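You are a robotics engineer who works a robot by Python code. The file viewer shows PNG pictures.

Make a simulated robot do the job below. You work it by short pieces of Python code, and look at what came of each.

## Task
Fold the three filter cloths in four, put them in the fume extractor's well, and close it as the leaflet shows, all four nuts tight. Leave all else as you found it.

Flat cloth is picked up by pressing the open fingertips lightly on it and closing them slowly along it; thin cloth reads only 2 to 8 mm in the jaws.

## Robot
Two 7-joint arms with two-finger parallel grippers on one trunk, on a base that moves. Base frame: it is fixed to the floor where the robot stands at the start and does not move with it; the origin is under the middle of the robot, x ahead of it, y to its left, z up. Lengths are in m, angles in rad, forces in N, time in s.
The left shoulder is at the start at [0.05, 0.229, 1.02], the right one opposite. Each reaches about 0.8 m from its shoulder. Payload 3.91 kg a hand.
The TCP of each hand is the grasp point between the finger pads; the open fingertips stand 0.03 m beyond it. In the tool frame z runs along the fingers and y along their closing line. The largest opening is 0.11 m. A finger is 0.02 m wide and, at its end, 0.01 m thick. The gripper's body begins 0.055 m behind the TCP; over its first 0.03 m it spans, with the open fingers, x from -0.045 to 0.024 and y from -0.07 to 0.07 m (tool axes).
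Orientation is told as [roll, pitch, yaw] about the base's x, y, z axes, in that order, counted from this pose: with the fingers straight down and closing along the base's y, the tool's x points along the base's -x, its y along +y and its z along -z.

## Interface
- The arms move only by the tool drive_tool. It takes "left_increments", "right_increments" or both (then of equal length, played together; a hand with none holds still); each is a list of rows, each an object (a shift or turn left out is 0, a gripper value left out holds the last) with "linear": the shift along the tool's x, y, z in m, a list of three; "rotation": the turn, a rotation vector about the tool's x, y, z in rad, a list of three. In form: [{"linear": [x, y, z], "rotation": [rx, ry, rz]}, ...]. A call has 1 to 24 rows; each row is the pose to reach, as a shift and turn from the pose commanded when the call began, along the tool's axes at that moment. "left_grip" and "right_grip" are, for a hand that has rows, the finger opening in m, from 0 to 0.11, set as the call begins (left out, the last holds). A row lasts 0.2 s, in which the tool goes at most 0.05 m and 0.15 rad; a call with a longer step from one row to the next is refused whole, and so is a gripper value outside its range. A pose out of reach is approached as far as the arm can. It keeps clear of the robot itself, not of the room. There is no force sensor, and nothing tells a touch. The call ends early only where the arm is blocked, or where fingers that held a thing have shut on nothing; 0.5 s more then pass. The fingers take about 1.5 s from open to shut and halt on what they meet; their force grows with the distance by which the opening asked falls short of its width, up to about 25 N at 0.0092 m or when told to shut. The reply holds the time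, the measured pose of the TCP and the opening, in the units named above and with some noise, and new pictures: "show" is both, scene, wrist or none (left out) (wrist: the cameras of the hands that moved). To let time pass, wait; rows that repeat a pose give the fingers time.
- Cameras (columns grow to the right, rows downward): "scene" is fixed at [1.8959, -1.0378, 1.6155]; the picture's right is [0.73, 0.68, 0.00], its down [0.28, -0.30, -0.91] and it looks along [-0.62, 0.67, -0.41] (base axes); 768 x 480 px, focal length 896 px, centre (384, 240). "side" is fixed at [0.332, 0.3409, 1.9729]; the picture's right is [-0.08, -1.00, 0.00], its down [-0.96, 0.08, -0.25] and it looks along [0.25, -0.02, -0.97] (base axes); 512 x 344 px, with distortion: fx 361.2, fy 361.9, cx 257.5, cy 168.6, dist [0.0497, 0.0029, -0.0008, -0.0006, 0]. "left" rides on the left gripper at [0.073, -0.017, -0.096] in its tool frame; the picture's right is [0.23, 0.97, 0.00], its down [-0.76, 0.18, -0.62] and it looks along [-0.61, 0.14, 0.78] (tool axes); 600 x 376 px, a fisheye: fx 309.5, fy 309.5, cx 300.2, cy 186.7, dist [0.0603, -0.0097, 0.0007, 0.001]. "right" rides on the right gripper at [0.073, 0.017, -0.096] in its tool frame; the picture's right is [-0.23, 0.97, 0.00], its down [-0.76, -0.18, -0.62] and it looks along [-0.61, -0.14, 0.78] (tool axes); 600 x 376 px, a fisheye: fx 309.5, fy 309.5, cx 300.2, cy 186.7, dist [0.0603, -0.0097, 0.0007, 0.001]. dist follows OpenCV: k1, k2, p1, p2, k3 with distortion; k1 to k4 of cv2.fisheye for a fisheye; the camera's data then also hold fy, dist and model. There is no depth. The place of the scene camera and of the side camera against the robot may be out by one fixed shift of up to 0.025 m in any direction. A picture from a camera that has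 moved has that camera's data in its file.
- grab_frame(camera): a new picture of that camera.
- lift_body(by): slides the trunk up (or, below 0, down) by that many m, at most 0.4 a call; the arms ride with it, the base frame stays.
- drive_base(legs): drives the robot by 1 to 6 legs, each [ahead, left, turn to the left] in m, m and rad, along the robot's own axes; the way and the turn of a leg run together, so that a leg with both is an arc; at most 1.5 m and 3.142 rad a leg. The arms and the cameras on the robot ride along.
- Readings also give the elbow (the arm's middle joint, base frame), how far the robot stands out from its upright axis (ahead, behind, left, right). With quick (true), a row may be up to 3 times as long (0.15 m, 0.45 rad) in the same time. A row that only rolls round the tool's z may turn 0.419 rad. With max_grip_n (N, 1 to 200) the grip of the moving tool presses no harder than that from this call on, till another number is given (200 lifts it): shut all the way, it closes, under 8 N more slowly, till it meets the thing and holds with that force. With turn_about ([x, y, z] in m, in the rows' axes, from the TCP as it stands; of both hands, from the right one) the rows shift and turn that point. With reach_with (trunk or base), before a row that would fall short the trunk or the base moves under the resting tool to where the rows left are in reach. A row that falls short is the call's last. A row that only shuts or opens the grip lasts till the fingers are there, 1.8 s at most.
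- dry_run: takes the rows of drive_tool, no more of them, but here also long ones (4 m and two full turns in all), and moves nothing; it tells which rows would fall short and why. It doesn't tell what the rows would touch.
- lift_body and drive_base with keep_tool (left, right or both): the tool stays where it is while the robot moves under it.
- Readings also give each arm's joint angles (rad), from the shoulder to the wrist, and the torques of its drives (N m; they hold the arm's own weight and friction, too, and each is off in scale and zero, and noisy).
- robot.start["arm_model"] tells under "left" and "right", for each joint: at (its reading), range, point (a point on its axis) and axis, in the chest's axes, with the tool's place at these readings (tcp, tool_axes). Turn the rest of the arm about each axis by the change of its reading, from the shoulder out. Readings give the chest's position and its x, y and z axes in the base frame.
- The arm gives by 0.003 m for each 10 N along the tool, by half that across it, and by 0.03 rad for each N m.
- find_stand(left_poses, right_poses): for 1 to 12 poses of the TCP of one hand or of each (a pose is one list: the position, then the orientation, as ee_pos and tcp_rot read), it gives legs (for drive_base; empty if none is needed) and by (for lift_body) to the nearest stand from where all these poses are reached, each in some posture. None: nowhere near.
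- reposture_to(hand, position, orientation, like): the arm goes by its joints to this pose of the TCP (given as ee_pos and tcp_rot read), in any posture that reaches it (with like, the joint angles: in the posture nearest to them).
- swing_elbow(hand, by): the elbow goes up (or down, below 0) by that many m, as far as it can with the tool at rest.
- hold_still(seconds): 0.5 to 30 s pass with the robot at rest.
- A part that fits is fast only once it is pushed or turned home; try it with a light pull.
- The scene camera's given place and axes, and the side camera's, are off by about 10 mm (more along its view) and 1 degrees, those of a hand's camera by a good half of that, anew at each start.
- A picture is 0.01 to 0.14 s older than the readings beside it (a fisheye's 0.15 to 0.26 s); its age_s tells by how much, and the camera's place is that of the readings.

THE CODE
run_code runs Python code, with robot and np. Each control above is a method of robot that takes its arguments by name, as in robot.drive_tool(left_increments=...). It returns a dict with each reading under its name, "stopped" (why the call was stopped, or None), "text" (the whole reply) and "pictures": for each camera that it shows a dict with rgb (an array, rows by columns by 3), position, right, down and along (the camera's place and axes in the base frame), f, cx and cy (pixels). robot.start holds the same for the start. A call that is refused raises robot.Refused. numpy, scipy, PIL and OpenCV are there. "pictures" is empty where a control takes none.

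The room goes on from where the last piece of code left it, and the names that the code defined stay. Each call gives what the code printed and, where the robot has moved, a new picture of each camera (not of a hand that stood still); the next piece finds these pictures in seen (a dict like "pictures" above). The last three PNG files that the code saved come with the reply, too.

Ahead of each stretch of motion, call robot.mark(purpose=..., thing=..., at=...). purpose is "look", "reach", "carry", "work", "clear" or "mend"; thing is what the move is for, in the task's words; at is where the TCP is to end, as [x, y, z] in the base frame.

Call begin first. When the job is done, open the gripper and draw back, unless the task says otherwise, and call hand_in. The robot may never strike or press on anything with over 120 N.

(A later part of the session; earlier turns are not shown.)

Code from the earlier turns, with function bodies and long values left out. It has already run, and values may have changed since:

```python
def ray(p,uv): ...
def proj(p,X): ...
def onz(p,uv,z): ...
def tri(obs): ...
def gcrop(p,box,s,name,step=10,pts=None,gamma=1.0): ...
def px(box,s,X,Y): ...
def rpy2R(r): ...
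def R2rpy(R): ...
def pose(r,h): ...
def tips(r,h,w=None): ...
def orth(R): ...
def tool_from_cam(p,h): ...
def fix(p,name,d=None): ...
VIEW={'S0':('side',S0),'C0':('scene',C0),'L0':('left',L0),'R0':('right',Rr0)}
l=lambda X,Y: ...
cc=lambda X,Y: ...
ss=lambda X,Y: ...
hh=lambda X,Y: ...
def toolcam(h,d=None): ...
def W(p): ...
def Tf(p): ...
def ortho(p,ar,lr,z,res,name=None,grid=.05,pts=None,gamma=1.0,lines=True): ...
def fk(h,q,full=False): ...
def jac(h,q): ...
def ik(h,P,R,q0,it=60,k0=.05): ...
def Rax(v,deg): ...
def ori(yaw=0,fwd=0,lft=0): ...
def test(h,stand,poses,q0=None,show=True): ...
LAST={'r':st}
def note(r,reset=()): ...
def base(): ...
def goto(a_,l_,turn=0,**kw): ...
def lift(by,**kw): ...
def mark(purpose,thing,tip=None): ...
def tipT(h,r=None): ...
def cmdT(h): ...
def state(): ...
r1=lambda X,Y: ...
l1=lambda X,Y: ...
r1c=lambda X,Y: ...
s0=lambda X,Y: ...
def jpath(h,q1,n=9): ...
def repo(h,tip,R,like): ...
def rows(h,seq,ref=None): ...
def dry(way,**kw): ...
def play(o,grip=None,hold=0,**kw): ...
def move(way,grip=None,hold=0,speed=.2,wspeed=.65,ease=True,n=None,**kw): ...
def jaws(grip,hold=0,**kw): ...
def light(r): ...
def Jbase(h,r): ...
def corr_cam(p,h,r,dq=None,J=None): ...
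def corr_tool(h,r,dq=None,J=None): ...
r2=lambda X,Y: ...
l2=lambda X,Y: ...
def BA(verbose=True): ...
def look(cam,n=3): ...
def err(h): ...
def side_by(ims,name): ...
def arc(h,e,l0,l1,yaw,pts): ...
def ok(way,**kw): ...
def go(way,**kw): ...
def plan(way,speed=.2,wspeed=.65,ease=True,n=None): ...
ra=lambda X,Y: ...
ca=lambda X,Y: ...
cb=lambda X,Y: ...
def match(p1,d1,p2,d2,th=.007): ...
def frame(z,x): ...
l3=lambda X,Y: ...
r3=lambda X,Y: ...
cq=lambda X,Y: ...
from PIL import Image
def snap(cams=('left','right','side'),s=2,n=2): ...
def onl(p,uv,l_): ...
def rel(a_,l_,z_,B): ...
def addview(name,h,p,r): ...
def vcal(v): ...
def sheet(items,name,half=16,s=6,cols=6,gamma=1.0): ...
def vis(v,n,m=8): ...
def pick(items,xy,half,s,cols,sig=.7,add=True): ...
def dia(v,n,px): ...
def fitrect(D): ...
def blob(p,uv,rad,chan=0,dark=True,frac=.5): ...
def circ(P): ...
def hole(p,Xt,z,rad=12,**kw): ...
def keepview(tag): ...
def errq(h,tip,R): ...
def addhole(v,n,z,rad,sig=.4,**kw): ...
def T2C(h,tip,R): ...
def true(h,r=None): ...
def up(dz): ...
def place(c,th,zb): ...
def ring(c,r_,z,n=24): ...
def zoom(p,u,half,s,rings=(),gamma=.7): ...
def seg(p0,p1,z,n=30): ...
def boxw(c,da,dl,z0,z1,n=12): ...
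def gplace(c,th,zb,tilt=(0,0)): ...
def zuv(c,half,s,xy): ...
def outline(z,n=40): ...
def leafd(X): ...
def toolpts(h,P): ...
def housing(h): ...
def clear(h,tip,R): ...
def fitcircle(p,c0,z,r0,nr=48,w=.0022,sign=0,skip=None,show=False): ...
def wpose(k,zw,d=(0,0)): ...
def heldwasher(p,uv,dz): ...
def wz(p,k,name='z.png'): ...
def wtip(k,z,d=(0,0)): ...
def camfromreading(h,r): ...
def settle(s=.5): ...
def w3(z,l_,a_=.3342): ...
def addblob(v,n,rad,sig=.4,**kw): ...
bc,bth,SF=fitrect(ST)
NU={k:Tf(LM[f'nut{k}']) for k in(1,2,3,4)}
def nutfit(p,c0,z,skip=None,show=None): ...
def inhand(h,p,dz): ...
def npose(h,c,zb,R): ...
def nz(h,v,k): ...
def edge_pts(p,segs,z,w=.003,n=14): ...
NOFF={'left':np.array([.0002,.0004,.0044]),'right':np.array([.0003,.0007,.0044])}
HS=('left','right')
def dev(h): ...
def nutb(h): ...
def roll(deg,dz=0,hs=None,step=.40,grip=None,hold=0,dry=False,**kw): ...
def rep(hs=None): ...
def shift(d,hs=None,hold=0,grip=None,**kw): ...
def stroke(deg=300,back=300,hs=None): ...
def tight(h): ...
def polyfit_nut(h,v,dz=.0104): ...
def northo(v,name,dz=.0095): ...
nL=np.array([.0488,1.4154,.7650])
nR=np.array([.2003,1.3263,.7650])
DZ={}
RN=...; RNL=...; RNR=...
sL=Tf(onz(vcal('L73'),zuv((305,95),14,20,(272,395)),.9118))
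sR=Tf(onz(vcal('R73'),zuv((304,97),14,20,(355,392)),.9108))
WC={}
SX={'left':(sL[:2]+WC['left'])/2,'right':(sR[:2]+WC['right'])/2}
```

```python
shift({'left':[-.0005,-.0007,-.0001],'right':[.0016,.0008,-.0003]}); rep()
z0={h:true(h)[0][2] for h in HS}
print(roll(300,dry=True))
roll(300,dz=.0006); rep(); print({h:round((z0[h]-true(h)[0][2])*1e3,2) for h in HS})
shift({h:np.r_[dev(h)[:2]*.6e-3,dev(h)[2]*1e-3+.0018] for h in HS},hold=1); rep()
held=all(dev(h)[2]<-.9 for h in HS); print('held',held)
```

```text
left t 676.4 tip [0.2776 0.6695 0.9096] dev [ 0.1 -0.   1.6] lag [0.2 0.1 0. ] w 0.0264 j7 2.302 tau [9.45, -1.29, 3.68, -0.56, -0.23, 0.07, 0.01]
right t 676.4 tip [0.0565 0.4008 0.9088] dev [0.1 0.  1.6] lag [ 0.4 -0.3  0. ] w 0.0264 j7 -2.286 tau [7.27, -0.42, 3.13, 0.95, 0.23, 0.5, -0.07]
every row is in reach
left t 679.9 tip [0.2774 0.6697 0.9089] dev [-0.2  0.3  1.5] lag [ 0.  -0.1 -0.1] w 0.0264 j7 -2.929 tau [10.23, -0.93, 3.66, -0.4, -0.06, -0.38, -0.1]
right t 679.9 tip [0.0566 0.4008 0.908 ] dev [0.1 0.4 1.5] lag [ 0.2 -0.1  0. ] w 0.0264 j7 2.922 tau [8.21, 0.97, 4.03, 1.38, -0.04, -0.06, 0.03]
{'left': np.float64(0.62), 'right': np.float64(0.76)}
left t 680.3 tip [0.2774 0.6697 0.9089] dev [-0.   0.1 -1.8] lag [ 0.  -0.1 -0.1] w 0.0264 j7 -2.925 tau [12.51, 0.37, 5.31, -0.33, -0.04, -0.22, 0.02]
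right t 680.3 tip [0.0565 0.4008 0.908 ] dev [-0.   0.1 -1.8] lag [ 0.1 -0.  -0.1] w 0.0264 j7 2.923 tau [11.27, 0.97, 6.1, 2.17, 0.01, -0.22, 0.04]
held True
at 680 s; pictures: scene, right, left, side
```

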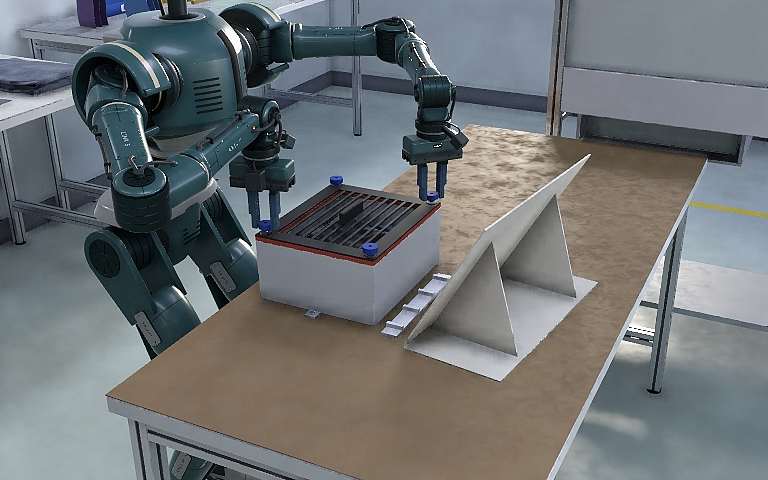

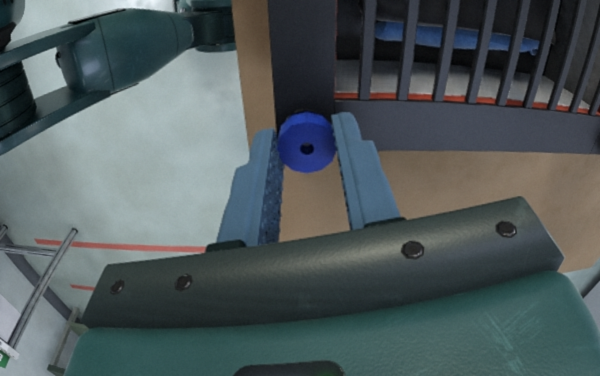

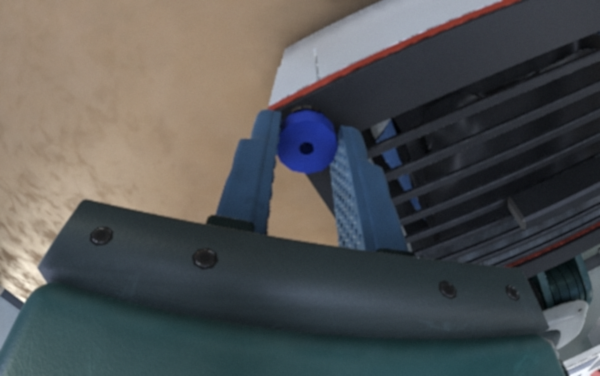

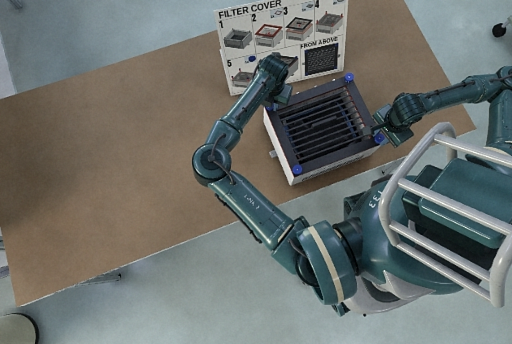

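```python
shift([0,0,-.0018],grip=.036,hold=2); roll(-300); jaws({h:0. for h in HS}); roll(300,dz=.0008); rep()
for i in range(2):
    stroke()
    if any(tight(h) for h in HS): print('resistance'); break
jaws({h:.036 for h in HS}); roll(-300); keepview(75); jaws({h:0. for h in HS})
todo=list(HS); used={h:0 for h in HS}
for dg in(98,98,98):
    roll(dg,dz=dg/360*.001,hs=tuple(todo)); rep(tuple(todo))
    for h in list(todo):
        used[h]+=dg
        if tight(h) or LAST['r'][h+'_gripper_width']>.0266: todo.remove(h); print(h,'resists')
    if not todo: break
print(used,todo)
```

```text
left t 688.1 tip [0.277  0.6701 0.9076] dev [-0.4  0.6 -0.5] lag [ 0.2 -0.1 -0.3] w 0.0264 j7 -2.932 tau [11.68, 0.38, 4.61, -1.16, -0.48, -0.05, -0.09]
right t 688.1 tip [0.0562 0.4013 0.9069] dev [-0.4  0.7 -0.3] lag [ 0.1 -0.1 -0.2] w 0.0264 j7 2.918 tau [9.1, 1.03, 4.57, 1.58, 0.15, -0.2, 0.02]
left t 696.2 tip [0.2771 0.6701 0.9067] dev [-0.3  0.5 -0.5] lag [ 0.1  0.  -0.3] w 0.0264 j7 -2.932 tau [11.65, 1.42, 4.55, -0.88, -0.52, 0.07, -0.07]
right t 696.2 tip [0.0562 0.4017 0.9063] dev [-0.3  1.1 -0.1] lag [ 0.2 -0.1 -0.3] w 0.0264 j7 2.923 tau [9.06, 1.2, 4.52, 1.95, 0.03, -0.07, 0.04]
left t 703.9 tip [0.277  0.67   0.9067] dev [-0.5  0.5  0.3] lag [ 0.1  0.  -0.4] w 0.0264 j7 -2.936 tau [11.81, 0.98, 4.31, -0.76, -0.58, -0.09, -0.05]
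right t 703.9 tip [0.0564 0.401  0.9054] dev [-0.2  0.4 -0.2] lag [ 0.2 -0.2  0.1] w 0.0264 j7 2.913 tau [9.73, 1.95, 4.76, 1.88, 0.39, -0.05, -0.09]
left t 709.9 tip [0.2782 0.6694 0.9066] dev [ 0.8 -0.2  0.5] lag [ 0.1  0.2 -0.3] w 0.0264 j7 0.59 tau [10.95, 0.63, 4.33, -0.64, -0.03, -0.72, -0.1]
right t 709.9 tip [0.0567 0.4006 0.9054] dev [ 0.1 -0.3 -0. ] lag [-0.3  0.  -0.1] w 0.0264 j7 -0.586 tau [8.85, -0.07, 4.82, 1.66, 0.11, 0.47, 0.04]
left t 711.6 tip [0.2772 0.6691 0.9061] dev [-0.2 -0.5  0.2] lag [ 0.1  0.2 -0.4] w 0.0264 j7 -1.119 tau [11.39, 1.02, 4.34, -1.16, -0.38, -0.79, -0.1]
right t 711.6 tip [0.0563 0.401  0.9052] dev [-0.2  0.2  0.2] lag [-0.1  0.1 -0.1] w 0.0264 j7 1.117 tau [9.45, 0.91, 4.59, 1.55, 0.02, -0.18, 0.02]
left t 712.9 tip [0.2772 0.6699 0.906 ] dev [-0.2  0.3  0.4] lag [ 0.2 -0.   0.3] w 0.027 j7 -2.819 tau [11.3, 0.6, 4.19, -0.27, -0.42, -0.37, -0.33]
right t 712.9 tip [0.0562 0.4011 0.9049] dev [-0.4  0.5  0.1] lag [ 0.1 -0.   0.4] w 0.027 j7 2.806 tau [8.8, 1.34, 4.45, 1.48, 0.08, -0.25, 0.24]
left resists
right resists
{'left': 294, 'right': 294} []
at 713 s; pictures: scene, right, left, side
```

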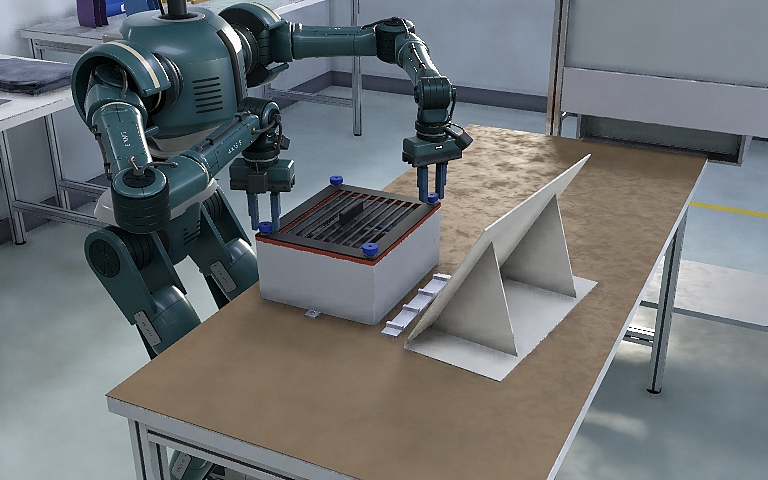

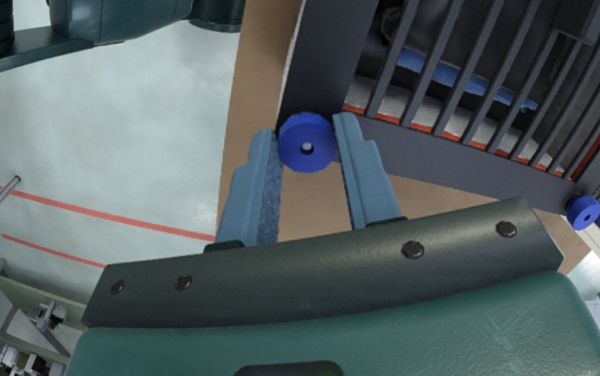

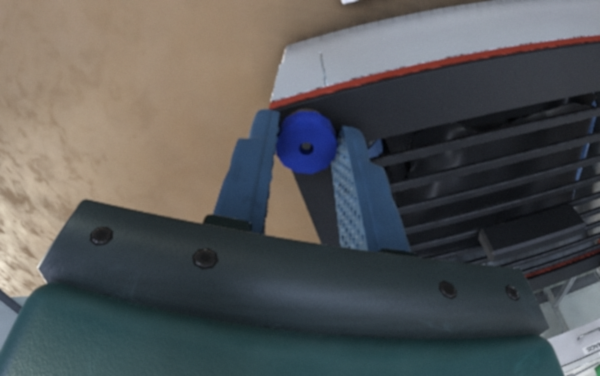

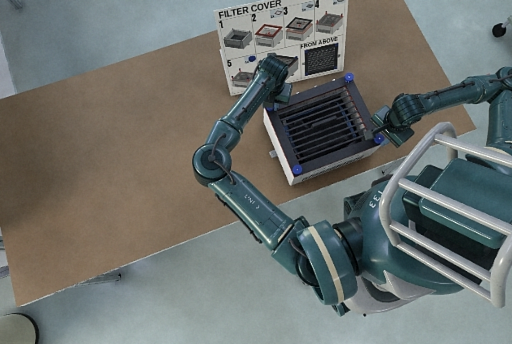

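```python
jaws({h:.036 for h in HS}); roll(-100); settle(); keepview(76)
P0={VIEW[v][0]:polyfit_nut(VIEW[v][0],v,.0095) for v in('L76','R76')}; print(P0)
jaws({h:0. for h in HS}); rep()
roll({h:65-P0[h]['rel'] for h in HS},step=.25); rep()
jaws({h:.036 for h in HS},hold=1); keepview(77)
P1={VIEW[v][0]:polyfit_nut(VIEW[v][0],v,.0095) for v in('L77','R77')}; print(P1)
for i,v in enumerate(('L76','L77','R76','R77')): northo(v,f'/tmp/n{i}.png')
side_by([Image.open(f'/tmp/n{i}.png').resize((400,400)) for i in range(4)],'c.png')
```

```text
{'left': {'c': array([0.2773, 0.6695]), 'af': np.float64(0.0273), 'world': np.float64(9.9), 'rel': np.float64(5.9), 'yaw': np.float64(64.0), 'res': np.float64(0.037)}, 'right': {'c': array([0.0563, 0.4   ]), 'af': np.float64(0.0268), 'world': np.float64(4.1), 'rel': np.float64(6.4), 'yaw': np.float64(-152.3), 'res': np.float64(0.047)}}
left t 716.4 tip [0.2777 0.6702 0.9055] dev [ 0.3  0.6 -0.1] lag [0.1 0.1 0. ] w 0.0267 j7 -1.079 tau [11.41, -0.6, 4.45, -0.26, -0.09, 0.19, -0.03]
right t 716.4 tip [0.0568 0.4012 0.9047] dev [ 0.3  0.4 -0.2] lag [-0.   0.1 -0.3] w 0.0267 j7 1.086 tau [9.57, 0.2, 4.43, 1.74, 0.18, 0.22, 0.04]
left t 717.8 tip [0.2772 0.6698 0.9056] dev [-0.3  0.2  0. ] lag [ 0.  -0.   0.6] w 0.0264 j7 -2.098 tau [11.06, -0.52, 4.5, -0.83, -0.42, -0.07, -0.43]
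right t 717.8 tip [0.0565 0.4009 0.9048] dev [-0.1  0.3  0. ] lag [-0.  -0.   0.6] w 0.0264 j7 2.086 tau [8.8, 1.26, 4.77, 1.17, 0.08, 0.1, 0.32]
{'left': {'c': array([0.2771, 0.6698]), 'af': np.float64(0.0274), 'world': np.float64(9.3), 'rel': np.float64(4.3), 'yaw': np.float64(5.0), 'res': np.float64(0.05)}, 'right': {'c': array([0.0563, 0.4   ]), 'af': np.float64(0.0267), 'world': np.float64(3.7), 'rel': np.float64(4.5), 'yaw': np.float64(149.2), 'res': np.float64(0.046)}}
at 719 s; pictures: scene, right, left, side, n2.png, n3.png, c.png
```

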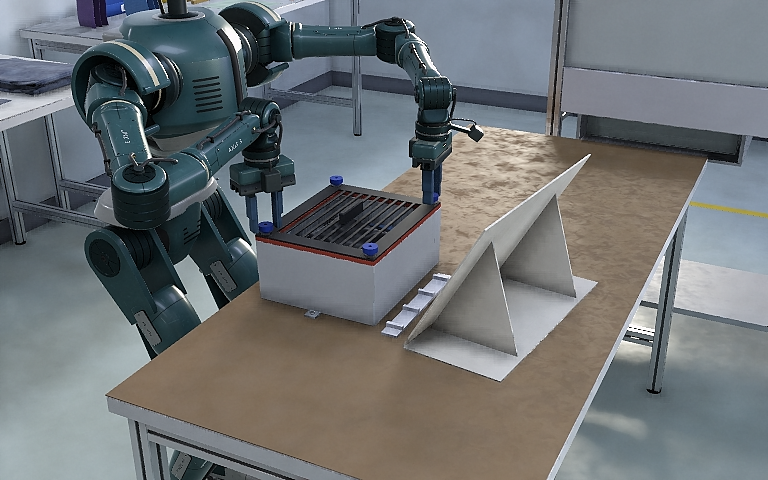

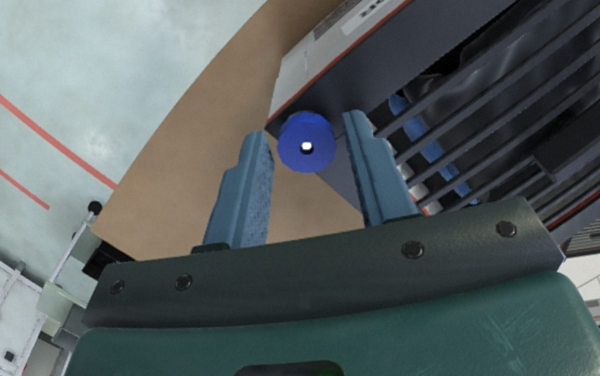

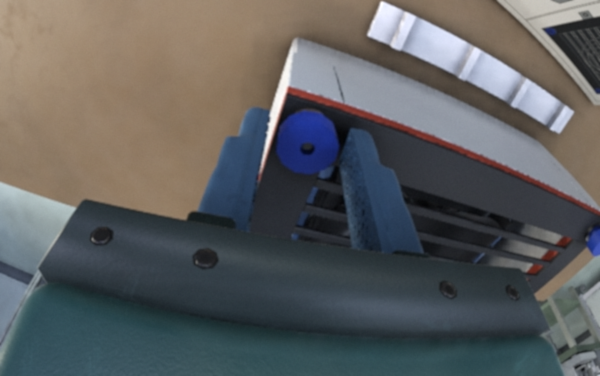

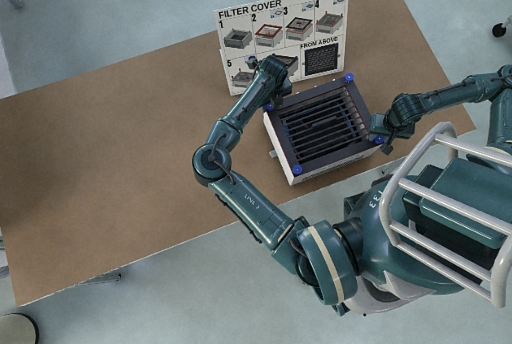

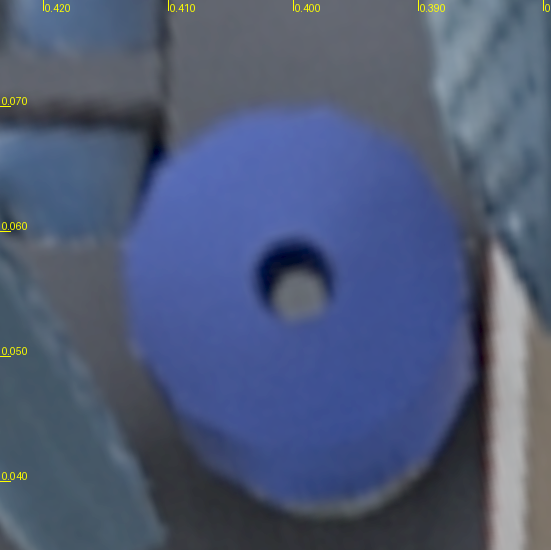

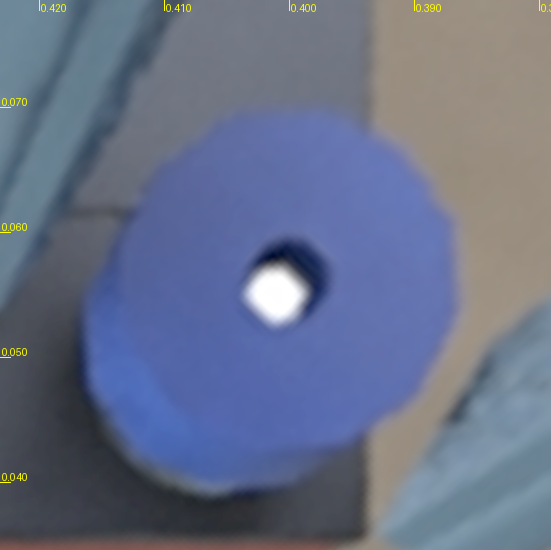

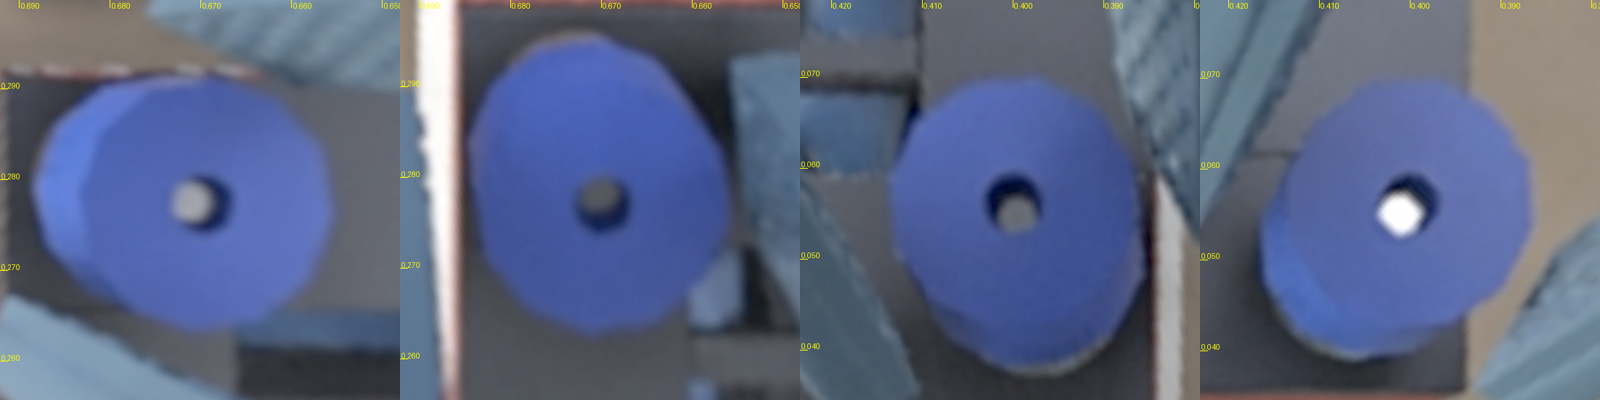

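```python
tL,RL_=true('left'); tR,RR_=true('right')
def azi(R): return np.degrees(np.arctan2(R[1,0],R[0,0]))
RL2=ori(5.7-180); RR2=ori(149.5-180); print(azi(RL2),azi(RR2))
gl=np.array([.0577,.6699,.9048]); gr=np.array([.2762,.4004,.9046])
mark('reach','first two thumb nuts',gr)
r=go({'left':[T2C('left',tL+[0,0,.028],RL2),T2C('left',(tL+gl)/2+[0,0,.04],RL2),T2C('left',gl+[0,0,.028],RL2),T2C('left',gl,RL2)],
      'right':[T2C('right',tR+[0,0,.028],RR2),T2C('right',(tR+gr)/2+[0,0,.04],RR2),T2C('right',gr+[0,0,.028],RR2),T2C('right',gr,RR2)]},speed=[.1,.2,.2,.05],grip=.040); settle(); rep(); keepview(78)
P0={VIEW[v][0]:polyfit_nut(VIEW[v][0],v,.0095) for v in('L78','R78')}; print(P0)
if all(np.linalg.norm(P0[h]['c']-true(h)[0][:2])<.0022 for h in HS):
    mark('work','tighten the thumb nuts',gr)
    jaws({h:0. for h in HS}); rep()
    roll({h:40-P0[h]['rel'] for h in HS},step=.25); rep()
    jaws({h:.040 for h in HS},hold=1); keepview(79)
    P1={VIEW[v][0]:polyfit_nut(VIEW[v][0],v,.0095) for v in('L79','R79')}; print(P1)
    for i,v in enumerate(('L78','L79','R78','R79')): northo(v,f'/tmp/n{i}.png')
    side_by([Image.open(f'/tmp/n{i}.png').resize((400,400)) for i in range(4)],'c.png')
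```

```text
5.699999999999983 149.5
left t 721.9 tip [0.0572 0.6705 0.9046] dev [-0.5  0.5 -0.1] lag [ 0.1 -0.1 -0.3] w 0.0405 j7 -1.456 tau [7.69, -0.15, 3.46, 0.14, -0.02, -0.03, -0.05]
right t 721.9 tip [0.276  0.4011 0.9047] dev [-0.2  0.4  0.2] lag [-0.2  0.  -0.2] w 0.0405 j7 1.485 tau [14.79, 0.19, 6.05, 1.53, 0.04, -0.03, -0.02]
{'left': {'c': array([0.0575, 0.6704]), 'af': np.float64(0.0278), 'world': np.float64(7.4), 'rel': np.float64(2.1), 'yaw': np.float64(5.4), 'res': np.float64(0.067)}, 'right': {'c': array([0.2758, 0.3997]), 'af': np.float64(0.0268), 'world': np.float64(29.8), 'rel': np.float64(0.5), 'yaw': np.float64(149.3), 'res': np.float64(0.059)}}
left t 722.4 tip [0.0579 0.67   0.9048] dev [0.2 0.1 0.1] lag [ 0.2 -0.   0.2] w 0.0264 j7 -1.45 tau [7.2, -0.89, 3.49, 0.42, 0.18, -0.55, -0.15]
right t 722.4 tip [0.2758 0.4008 0.9046] dev [-0.4  0.1  0.1] lag [-0.3  0.  -0.2] w 0.0264 j7 1.487 tau [14.87, 0.66, 6.18, 1.57, -0.01, 0.22, -0.03]
left t 723.5 tip [0.0575 0.6706 0.9047] dev [-0.2  0.7 -0. ] lag [0.1 0.  0.5] w 0.0267 j7 -2.103 tau [8.02, -0.11, 3.49, 0.34, -0.1, -0.55, -0.38]
right t 723.5 tip [0.276  0.4009 0.9049] dev [-0.2  0.4  0.4] lag [-0.1 -0.1  0.5] w 0.027 j7 2.154 tau [14.54, 0.97, 6.06, 1.69, 0.15, -0.17, 0.29]
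{'left': {'c': array([0.057 , 0.6705]), 'af': np.float64(0.0271), 'world': np.float64(5.5), 'rel': np.float64(7.6), 'yaw': np.float64(-32.1), 'res': np.float64(0.046)}, 'right': {'c': array([0.2759, 0.4   ]), 'af': np.float64(0.0267), 'world': np.float64(0.2), 'rel': np.float64(10.2), 'yaw': np.float64(110.0), 'res': np.float64(0.053)}}
at 724 s; pictures: scene, right, left, side, n2.png, n3.png, c.png
```

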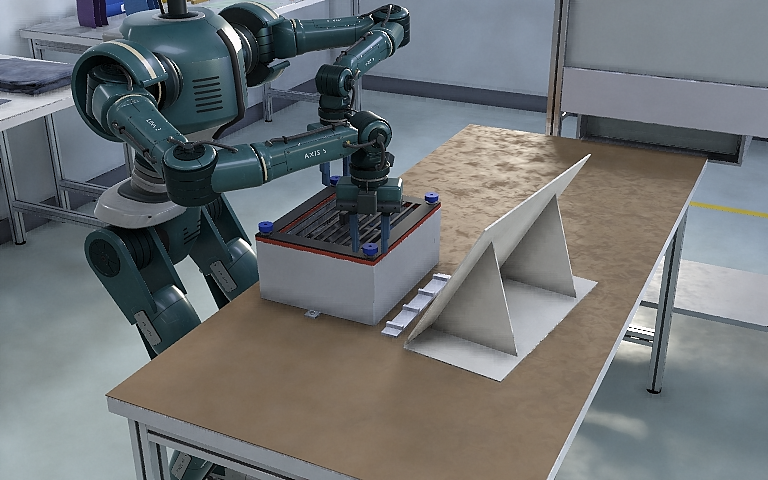

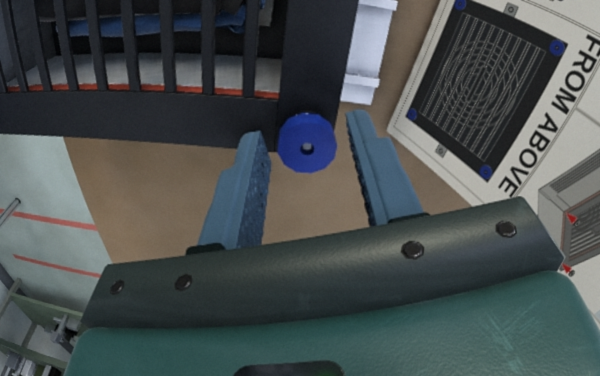

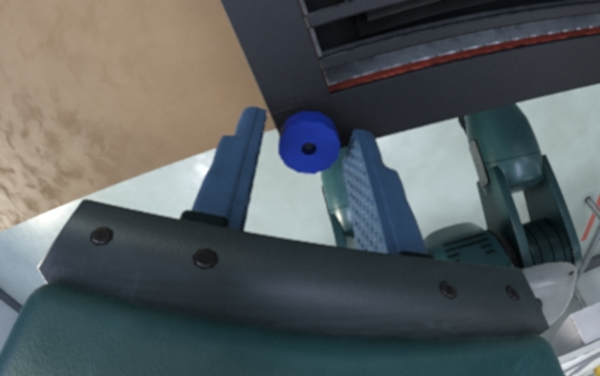

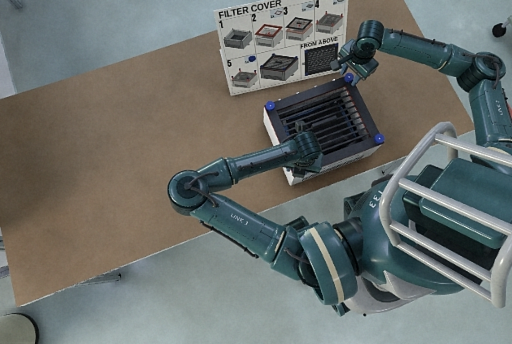

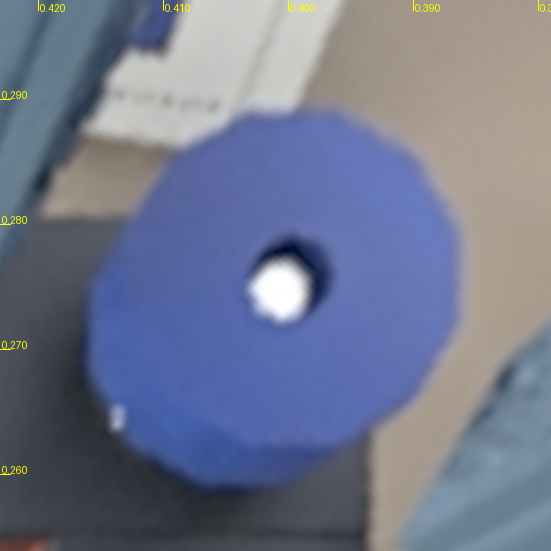

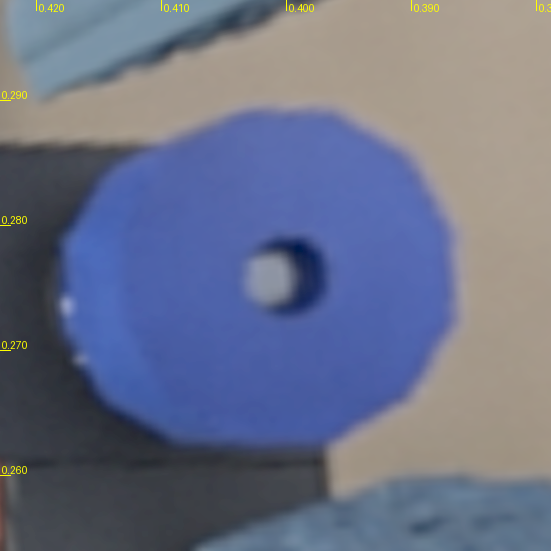

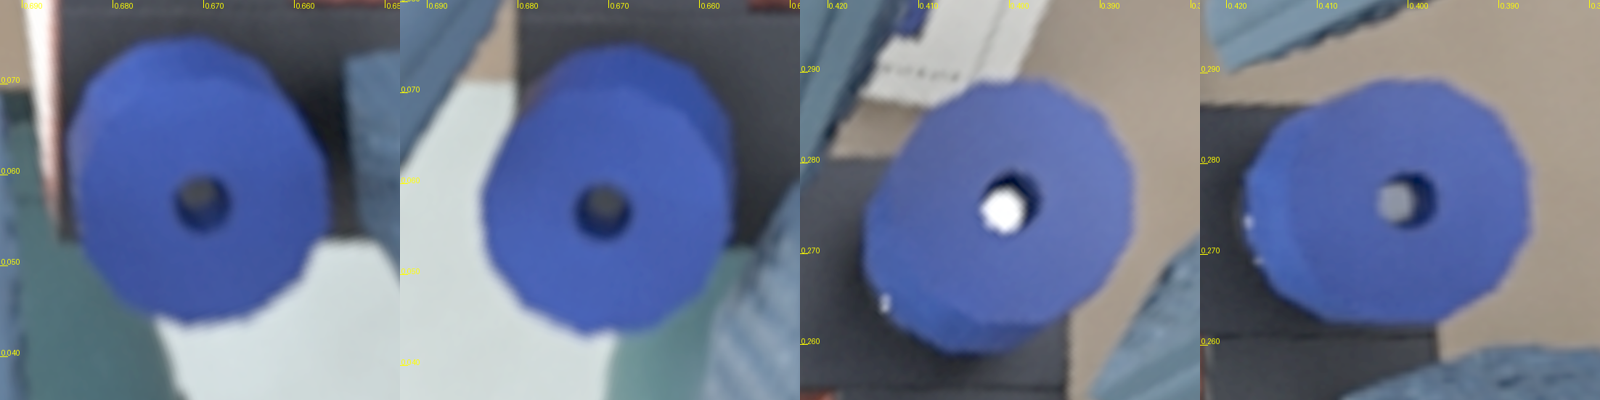

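```python
tL,RL_=cmdT('left'); tR,RR_=cmdT('right')
mark('clear','fume extractor',[.12,.24,1.0])
r=go({'left':[(tL+[0,0,.035],RL_),(np.array([.07,.83,1.0]),RL_)],'right':[(tR+[0,0,.035],RR_),(np.array([.14,.22,1.0]),RR_)]},speed=[.12,.22],grip=.06); settle(); state()
psc=look('scene',8); psd=look('side',8)
gcrop(psc,(240,150,470,350),5,'sc.png',20,gamma=.85)
gcrop(psd,(205,0,400,200),5,'sd.png',20,gamma=.85)
s0=robot.start['pictures']['scene']['rgb']
side_by([Image.fromarray(s0),Image.fromarray(np.clip(np.abs(s0.astype(int)-psc['rgb'].astype(int))*3,0,255).astype(np.uint8))],'diff.png')
```

```text
t 727.5 chest [-0.2405  0.5362  1.156 ]
left tip [0.0696 0.8306 0.9997] cmd [0.07 0.83 1.  ] z [-0.001  0.003 -1.   ] x [ 0.852 -0.524 -0.002] w 0.0597 q [1.857, 1.344, -1.625, 2.325, 1.77, -1.691, -2.721] tau [5.31, -3.48, 3.71, -0.64, -0.03, 0.02, -0.02]
right tip [0.1396 0.2206 0.9992] cmd [0.14 0.22 1.  ] z [-0.013 -0.012 -1.   ] x [-0.345  0.939 -0.007] w 0.0597 q [1.459, 1.26, -1.223, 2.072, 1.658, -1.815, 2.051] tau [9.05, 0.51, 5.61, -0.17, 0.02, -0.01, 0.0]
at 728 s; pictures: scene, right, left, side, sc.png, sd.png, diff.png
```

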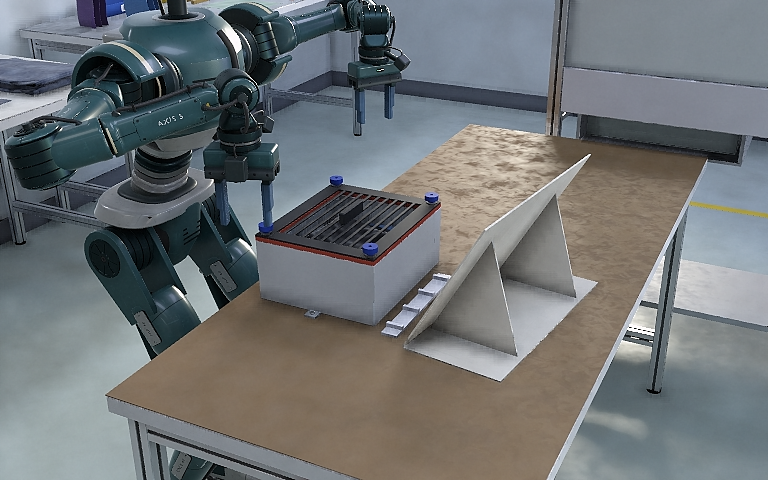

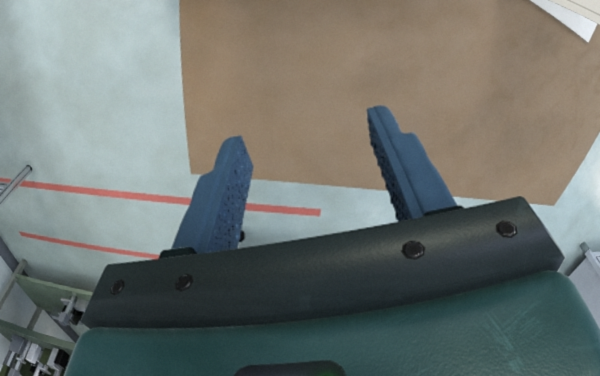

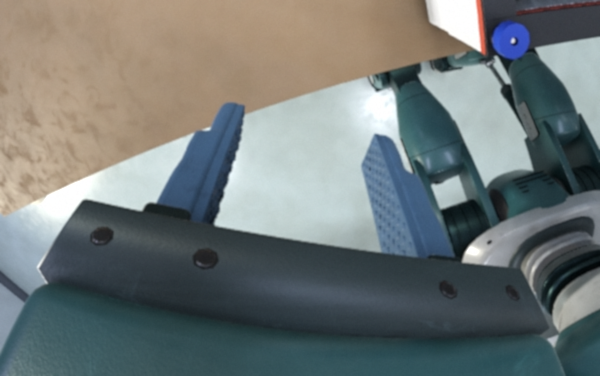

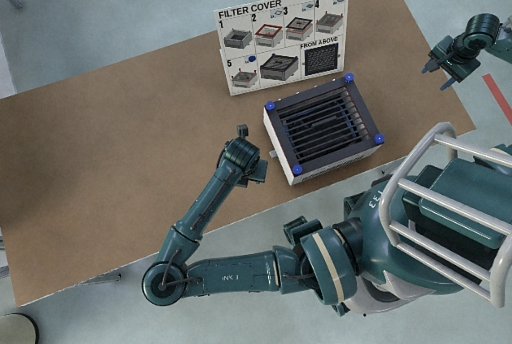

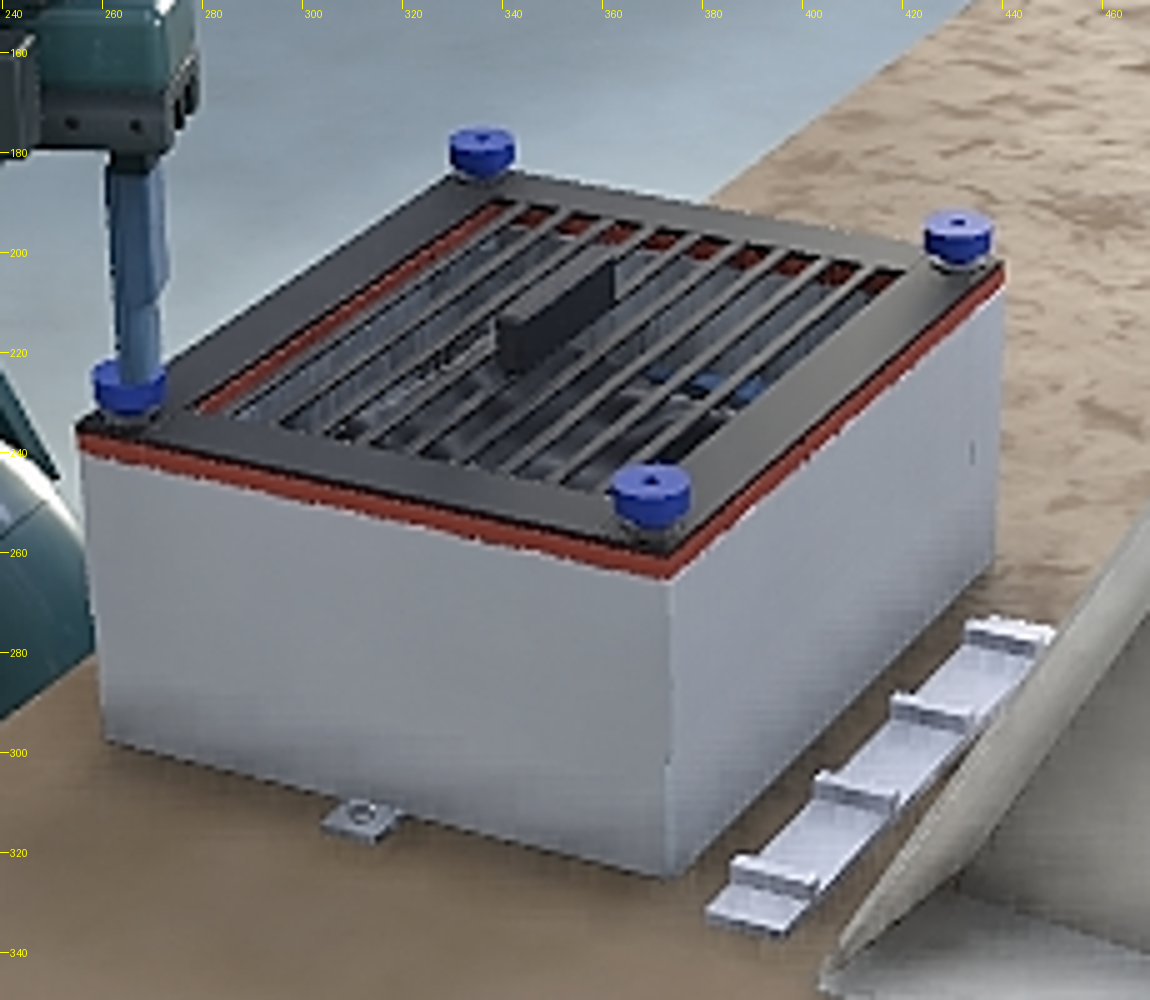

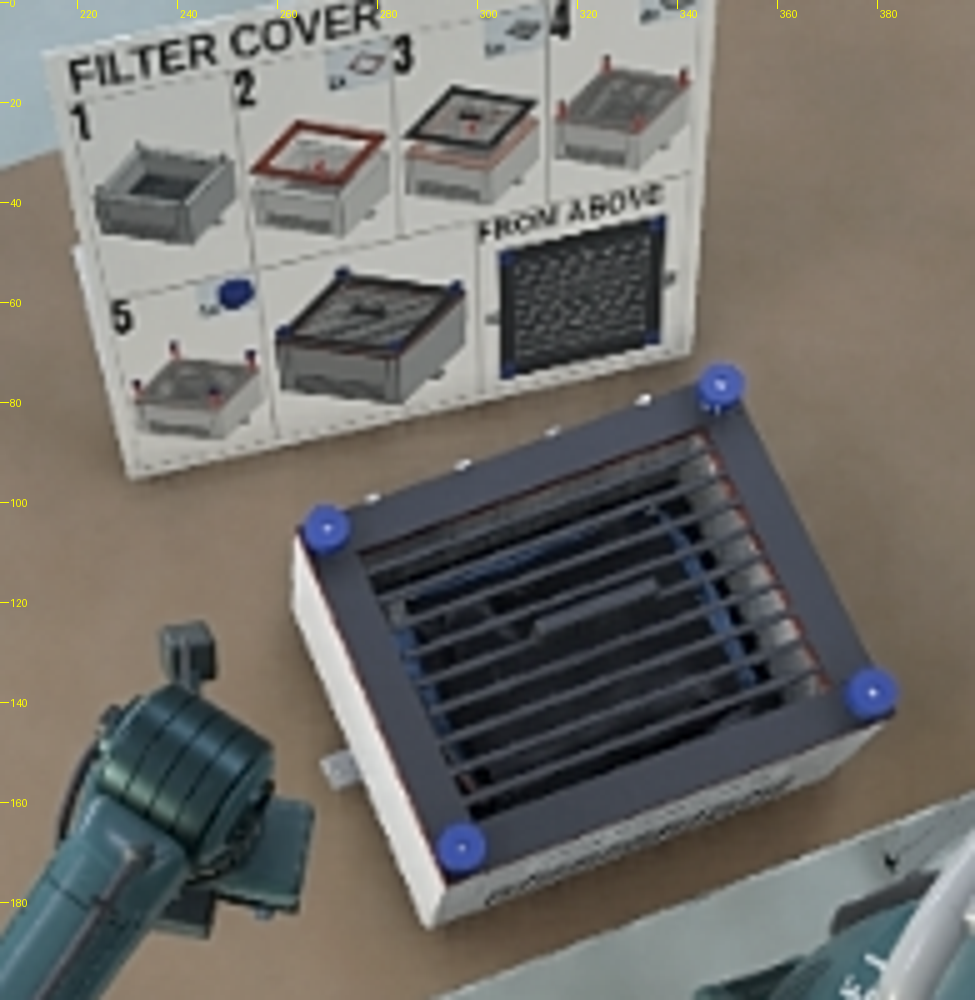

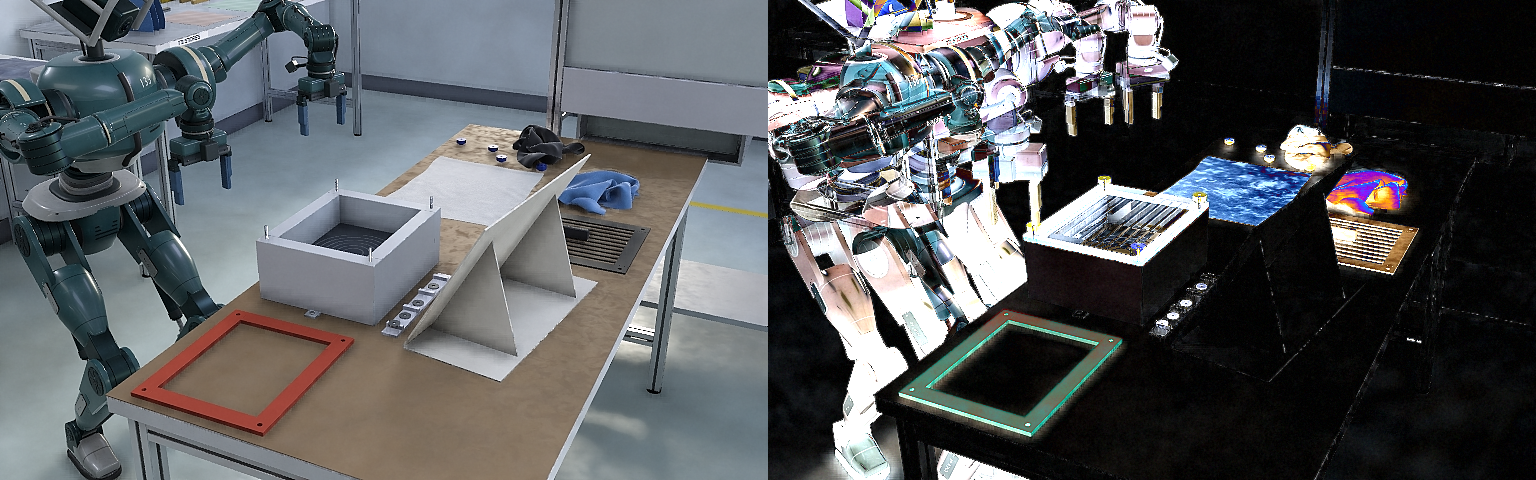

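Request:
hand_in()

```text
Handed in.
```

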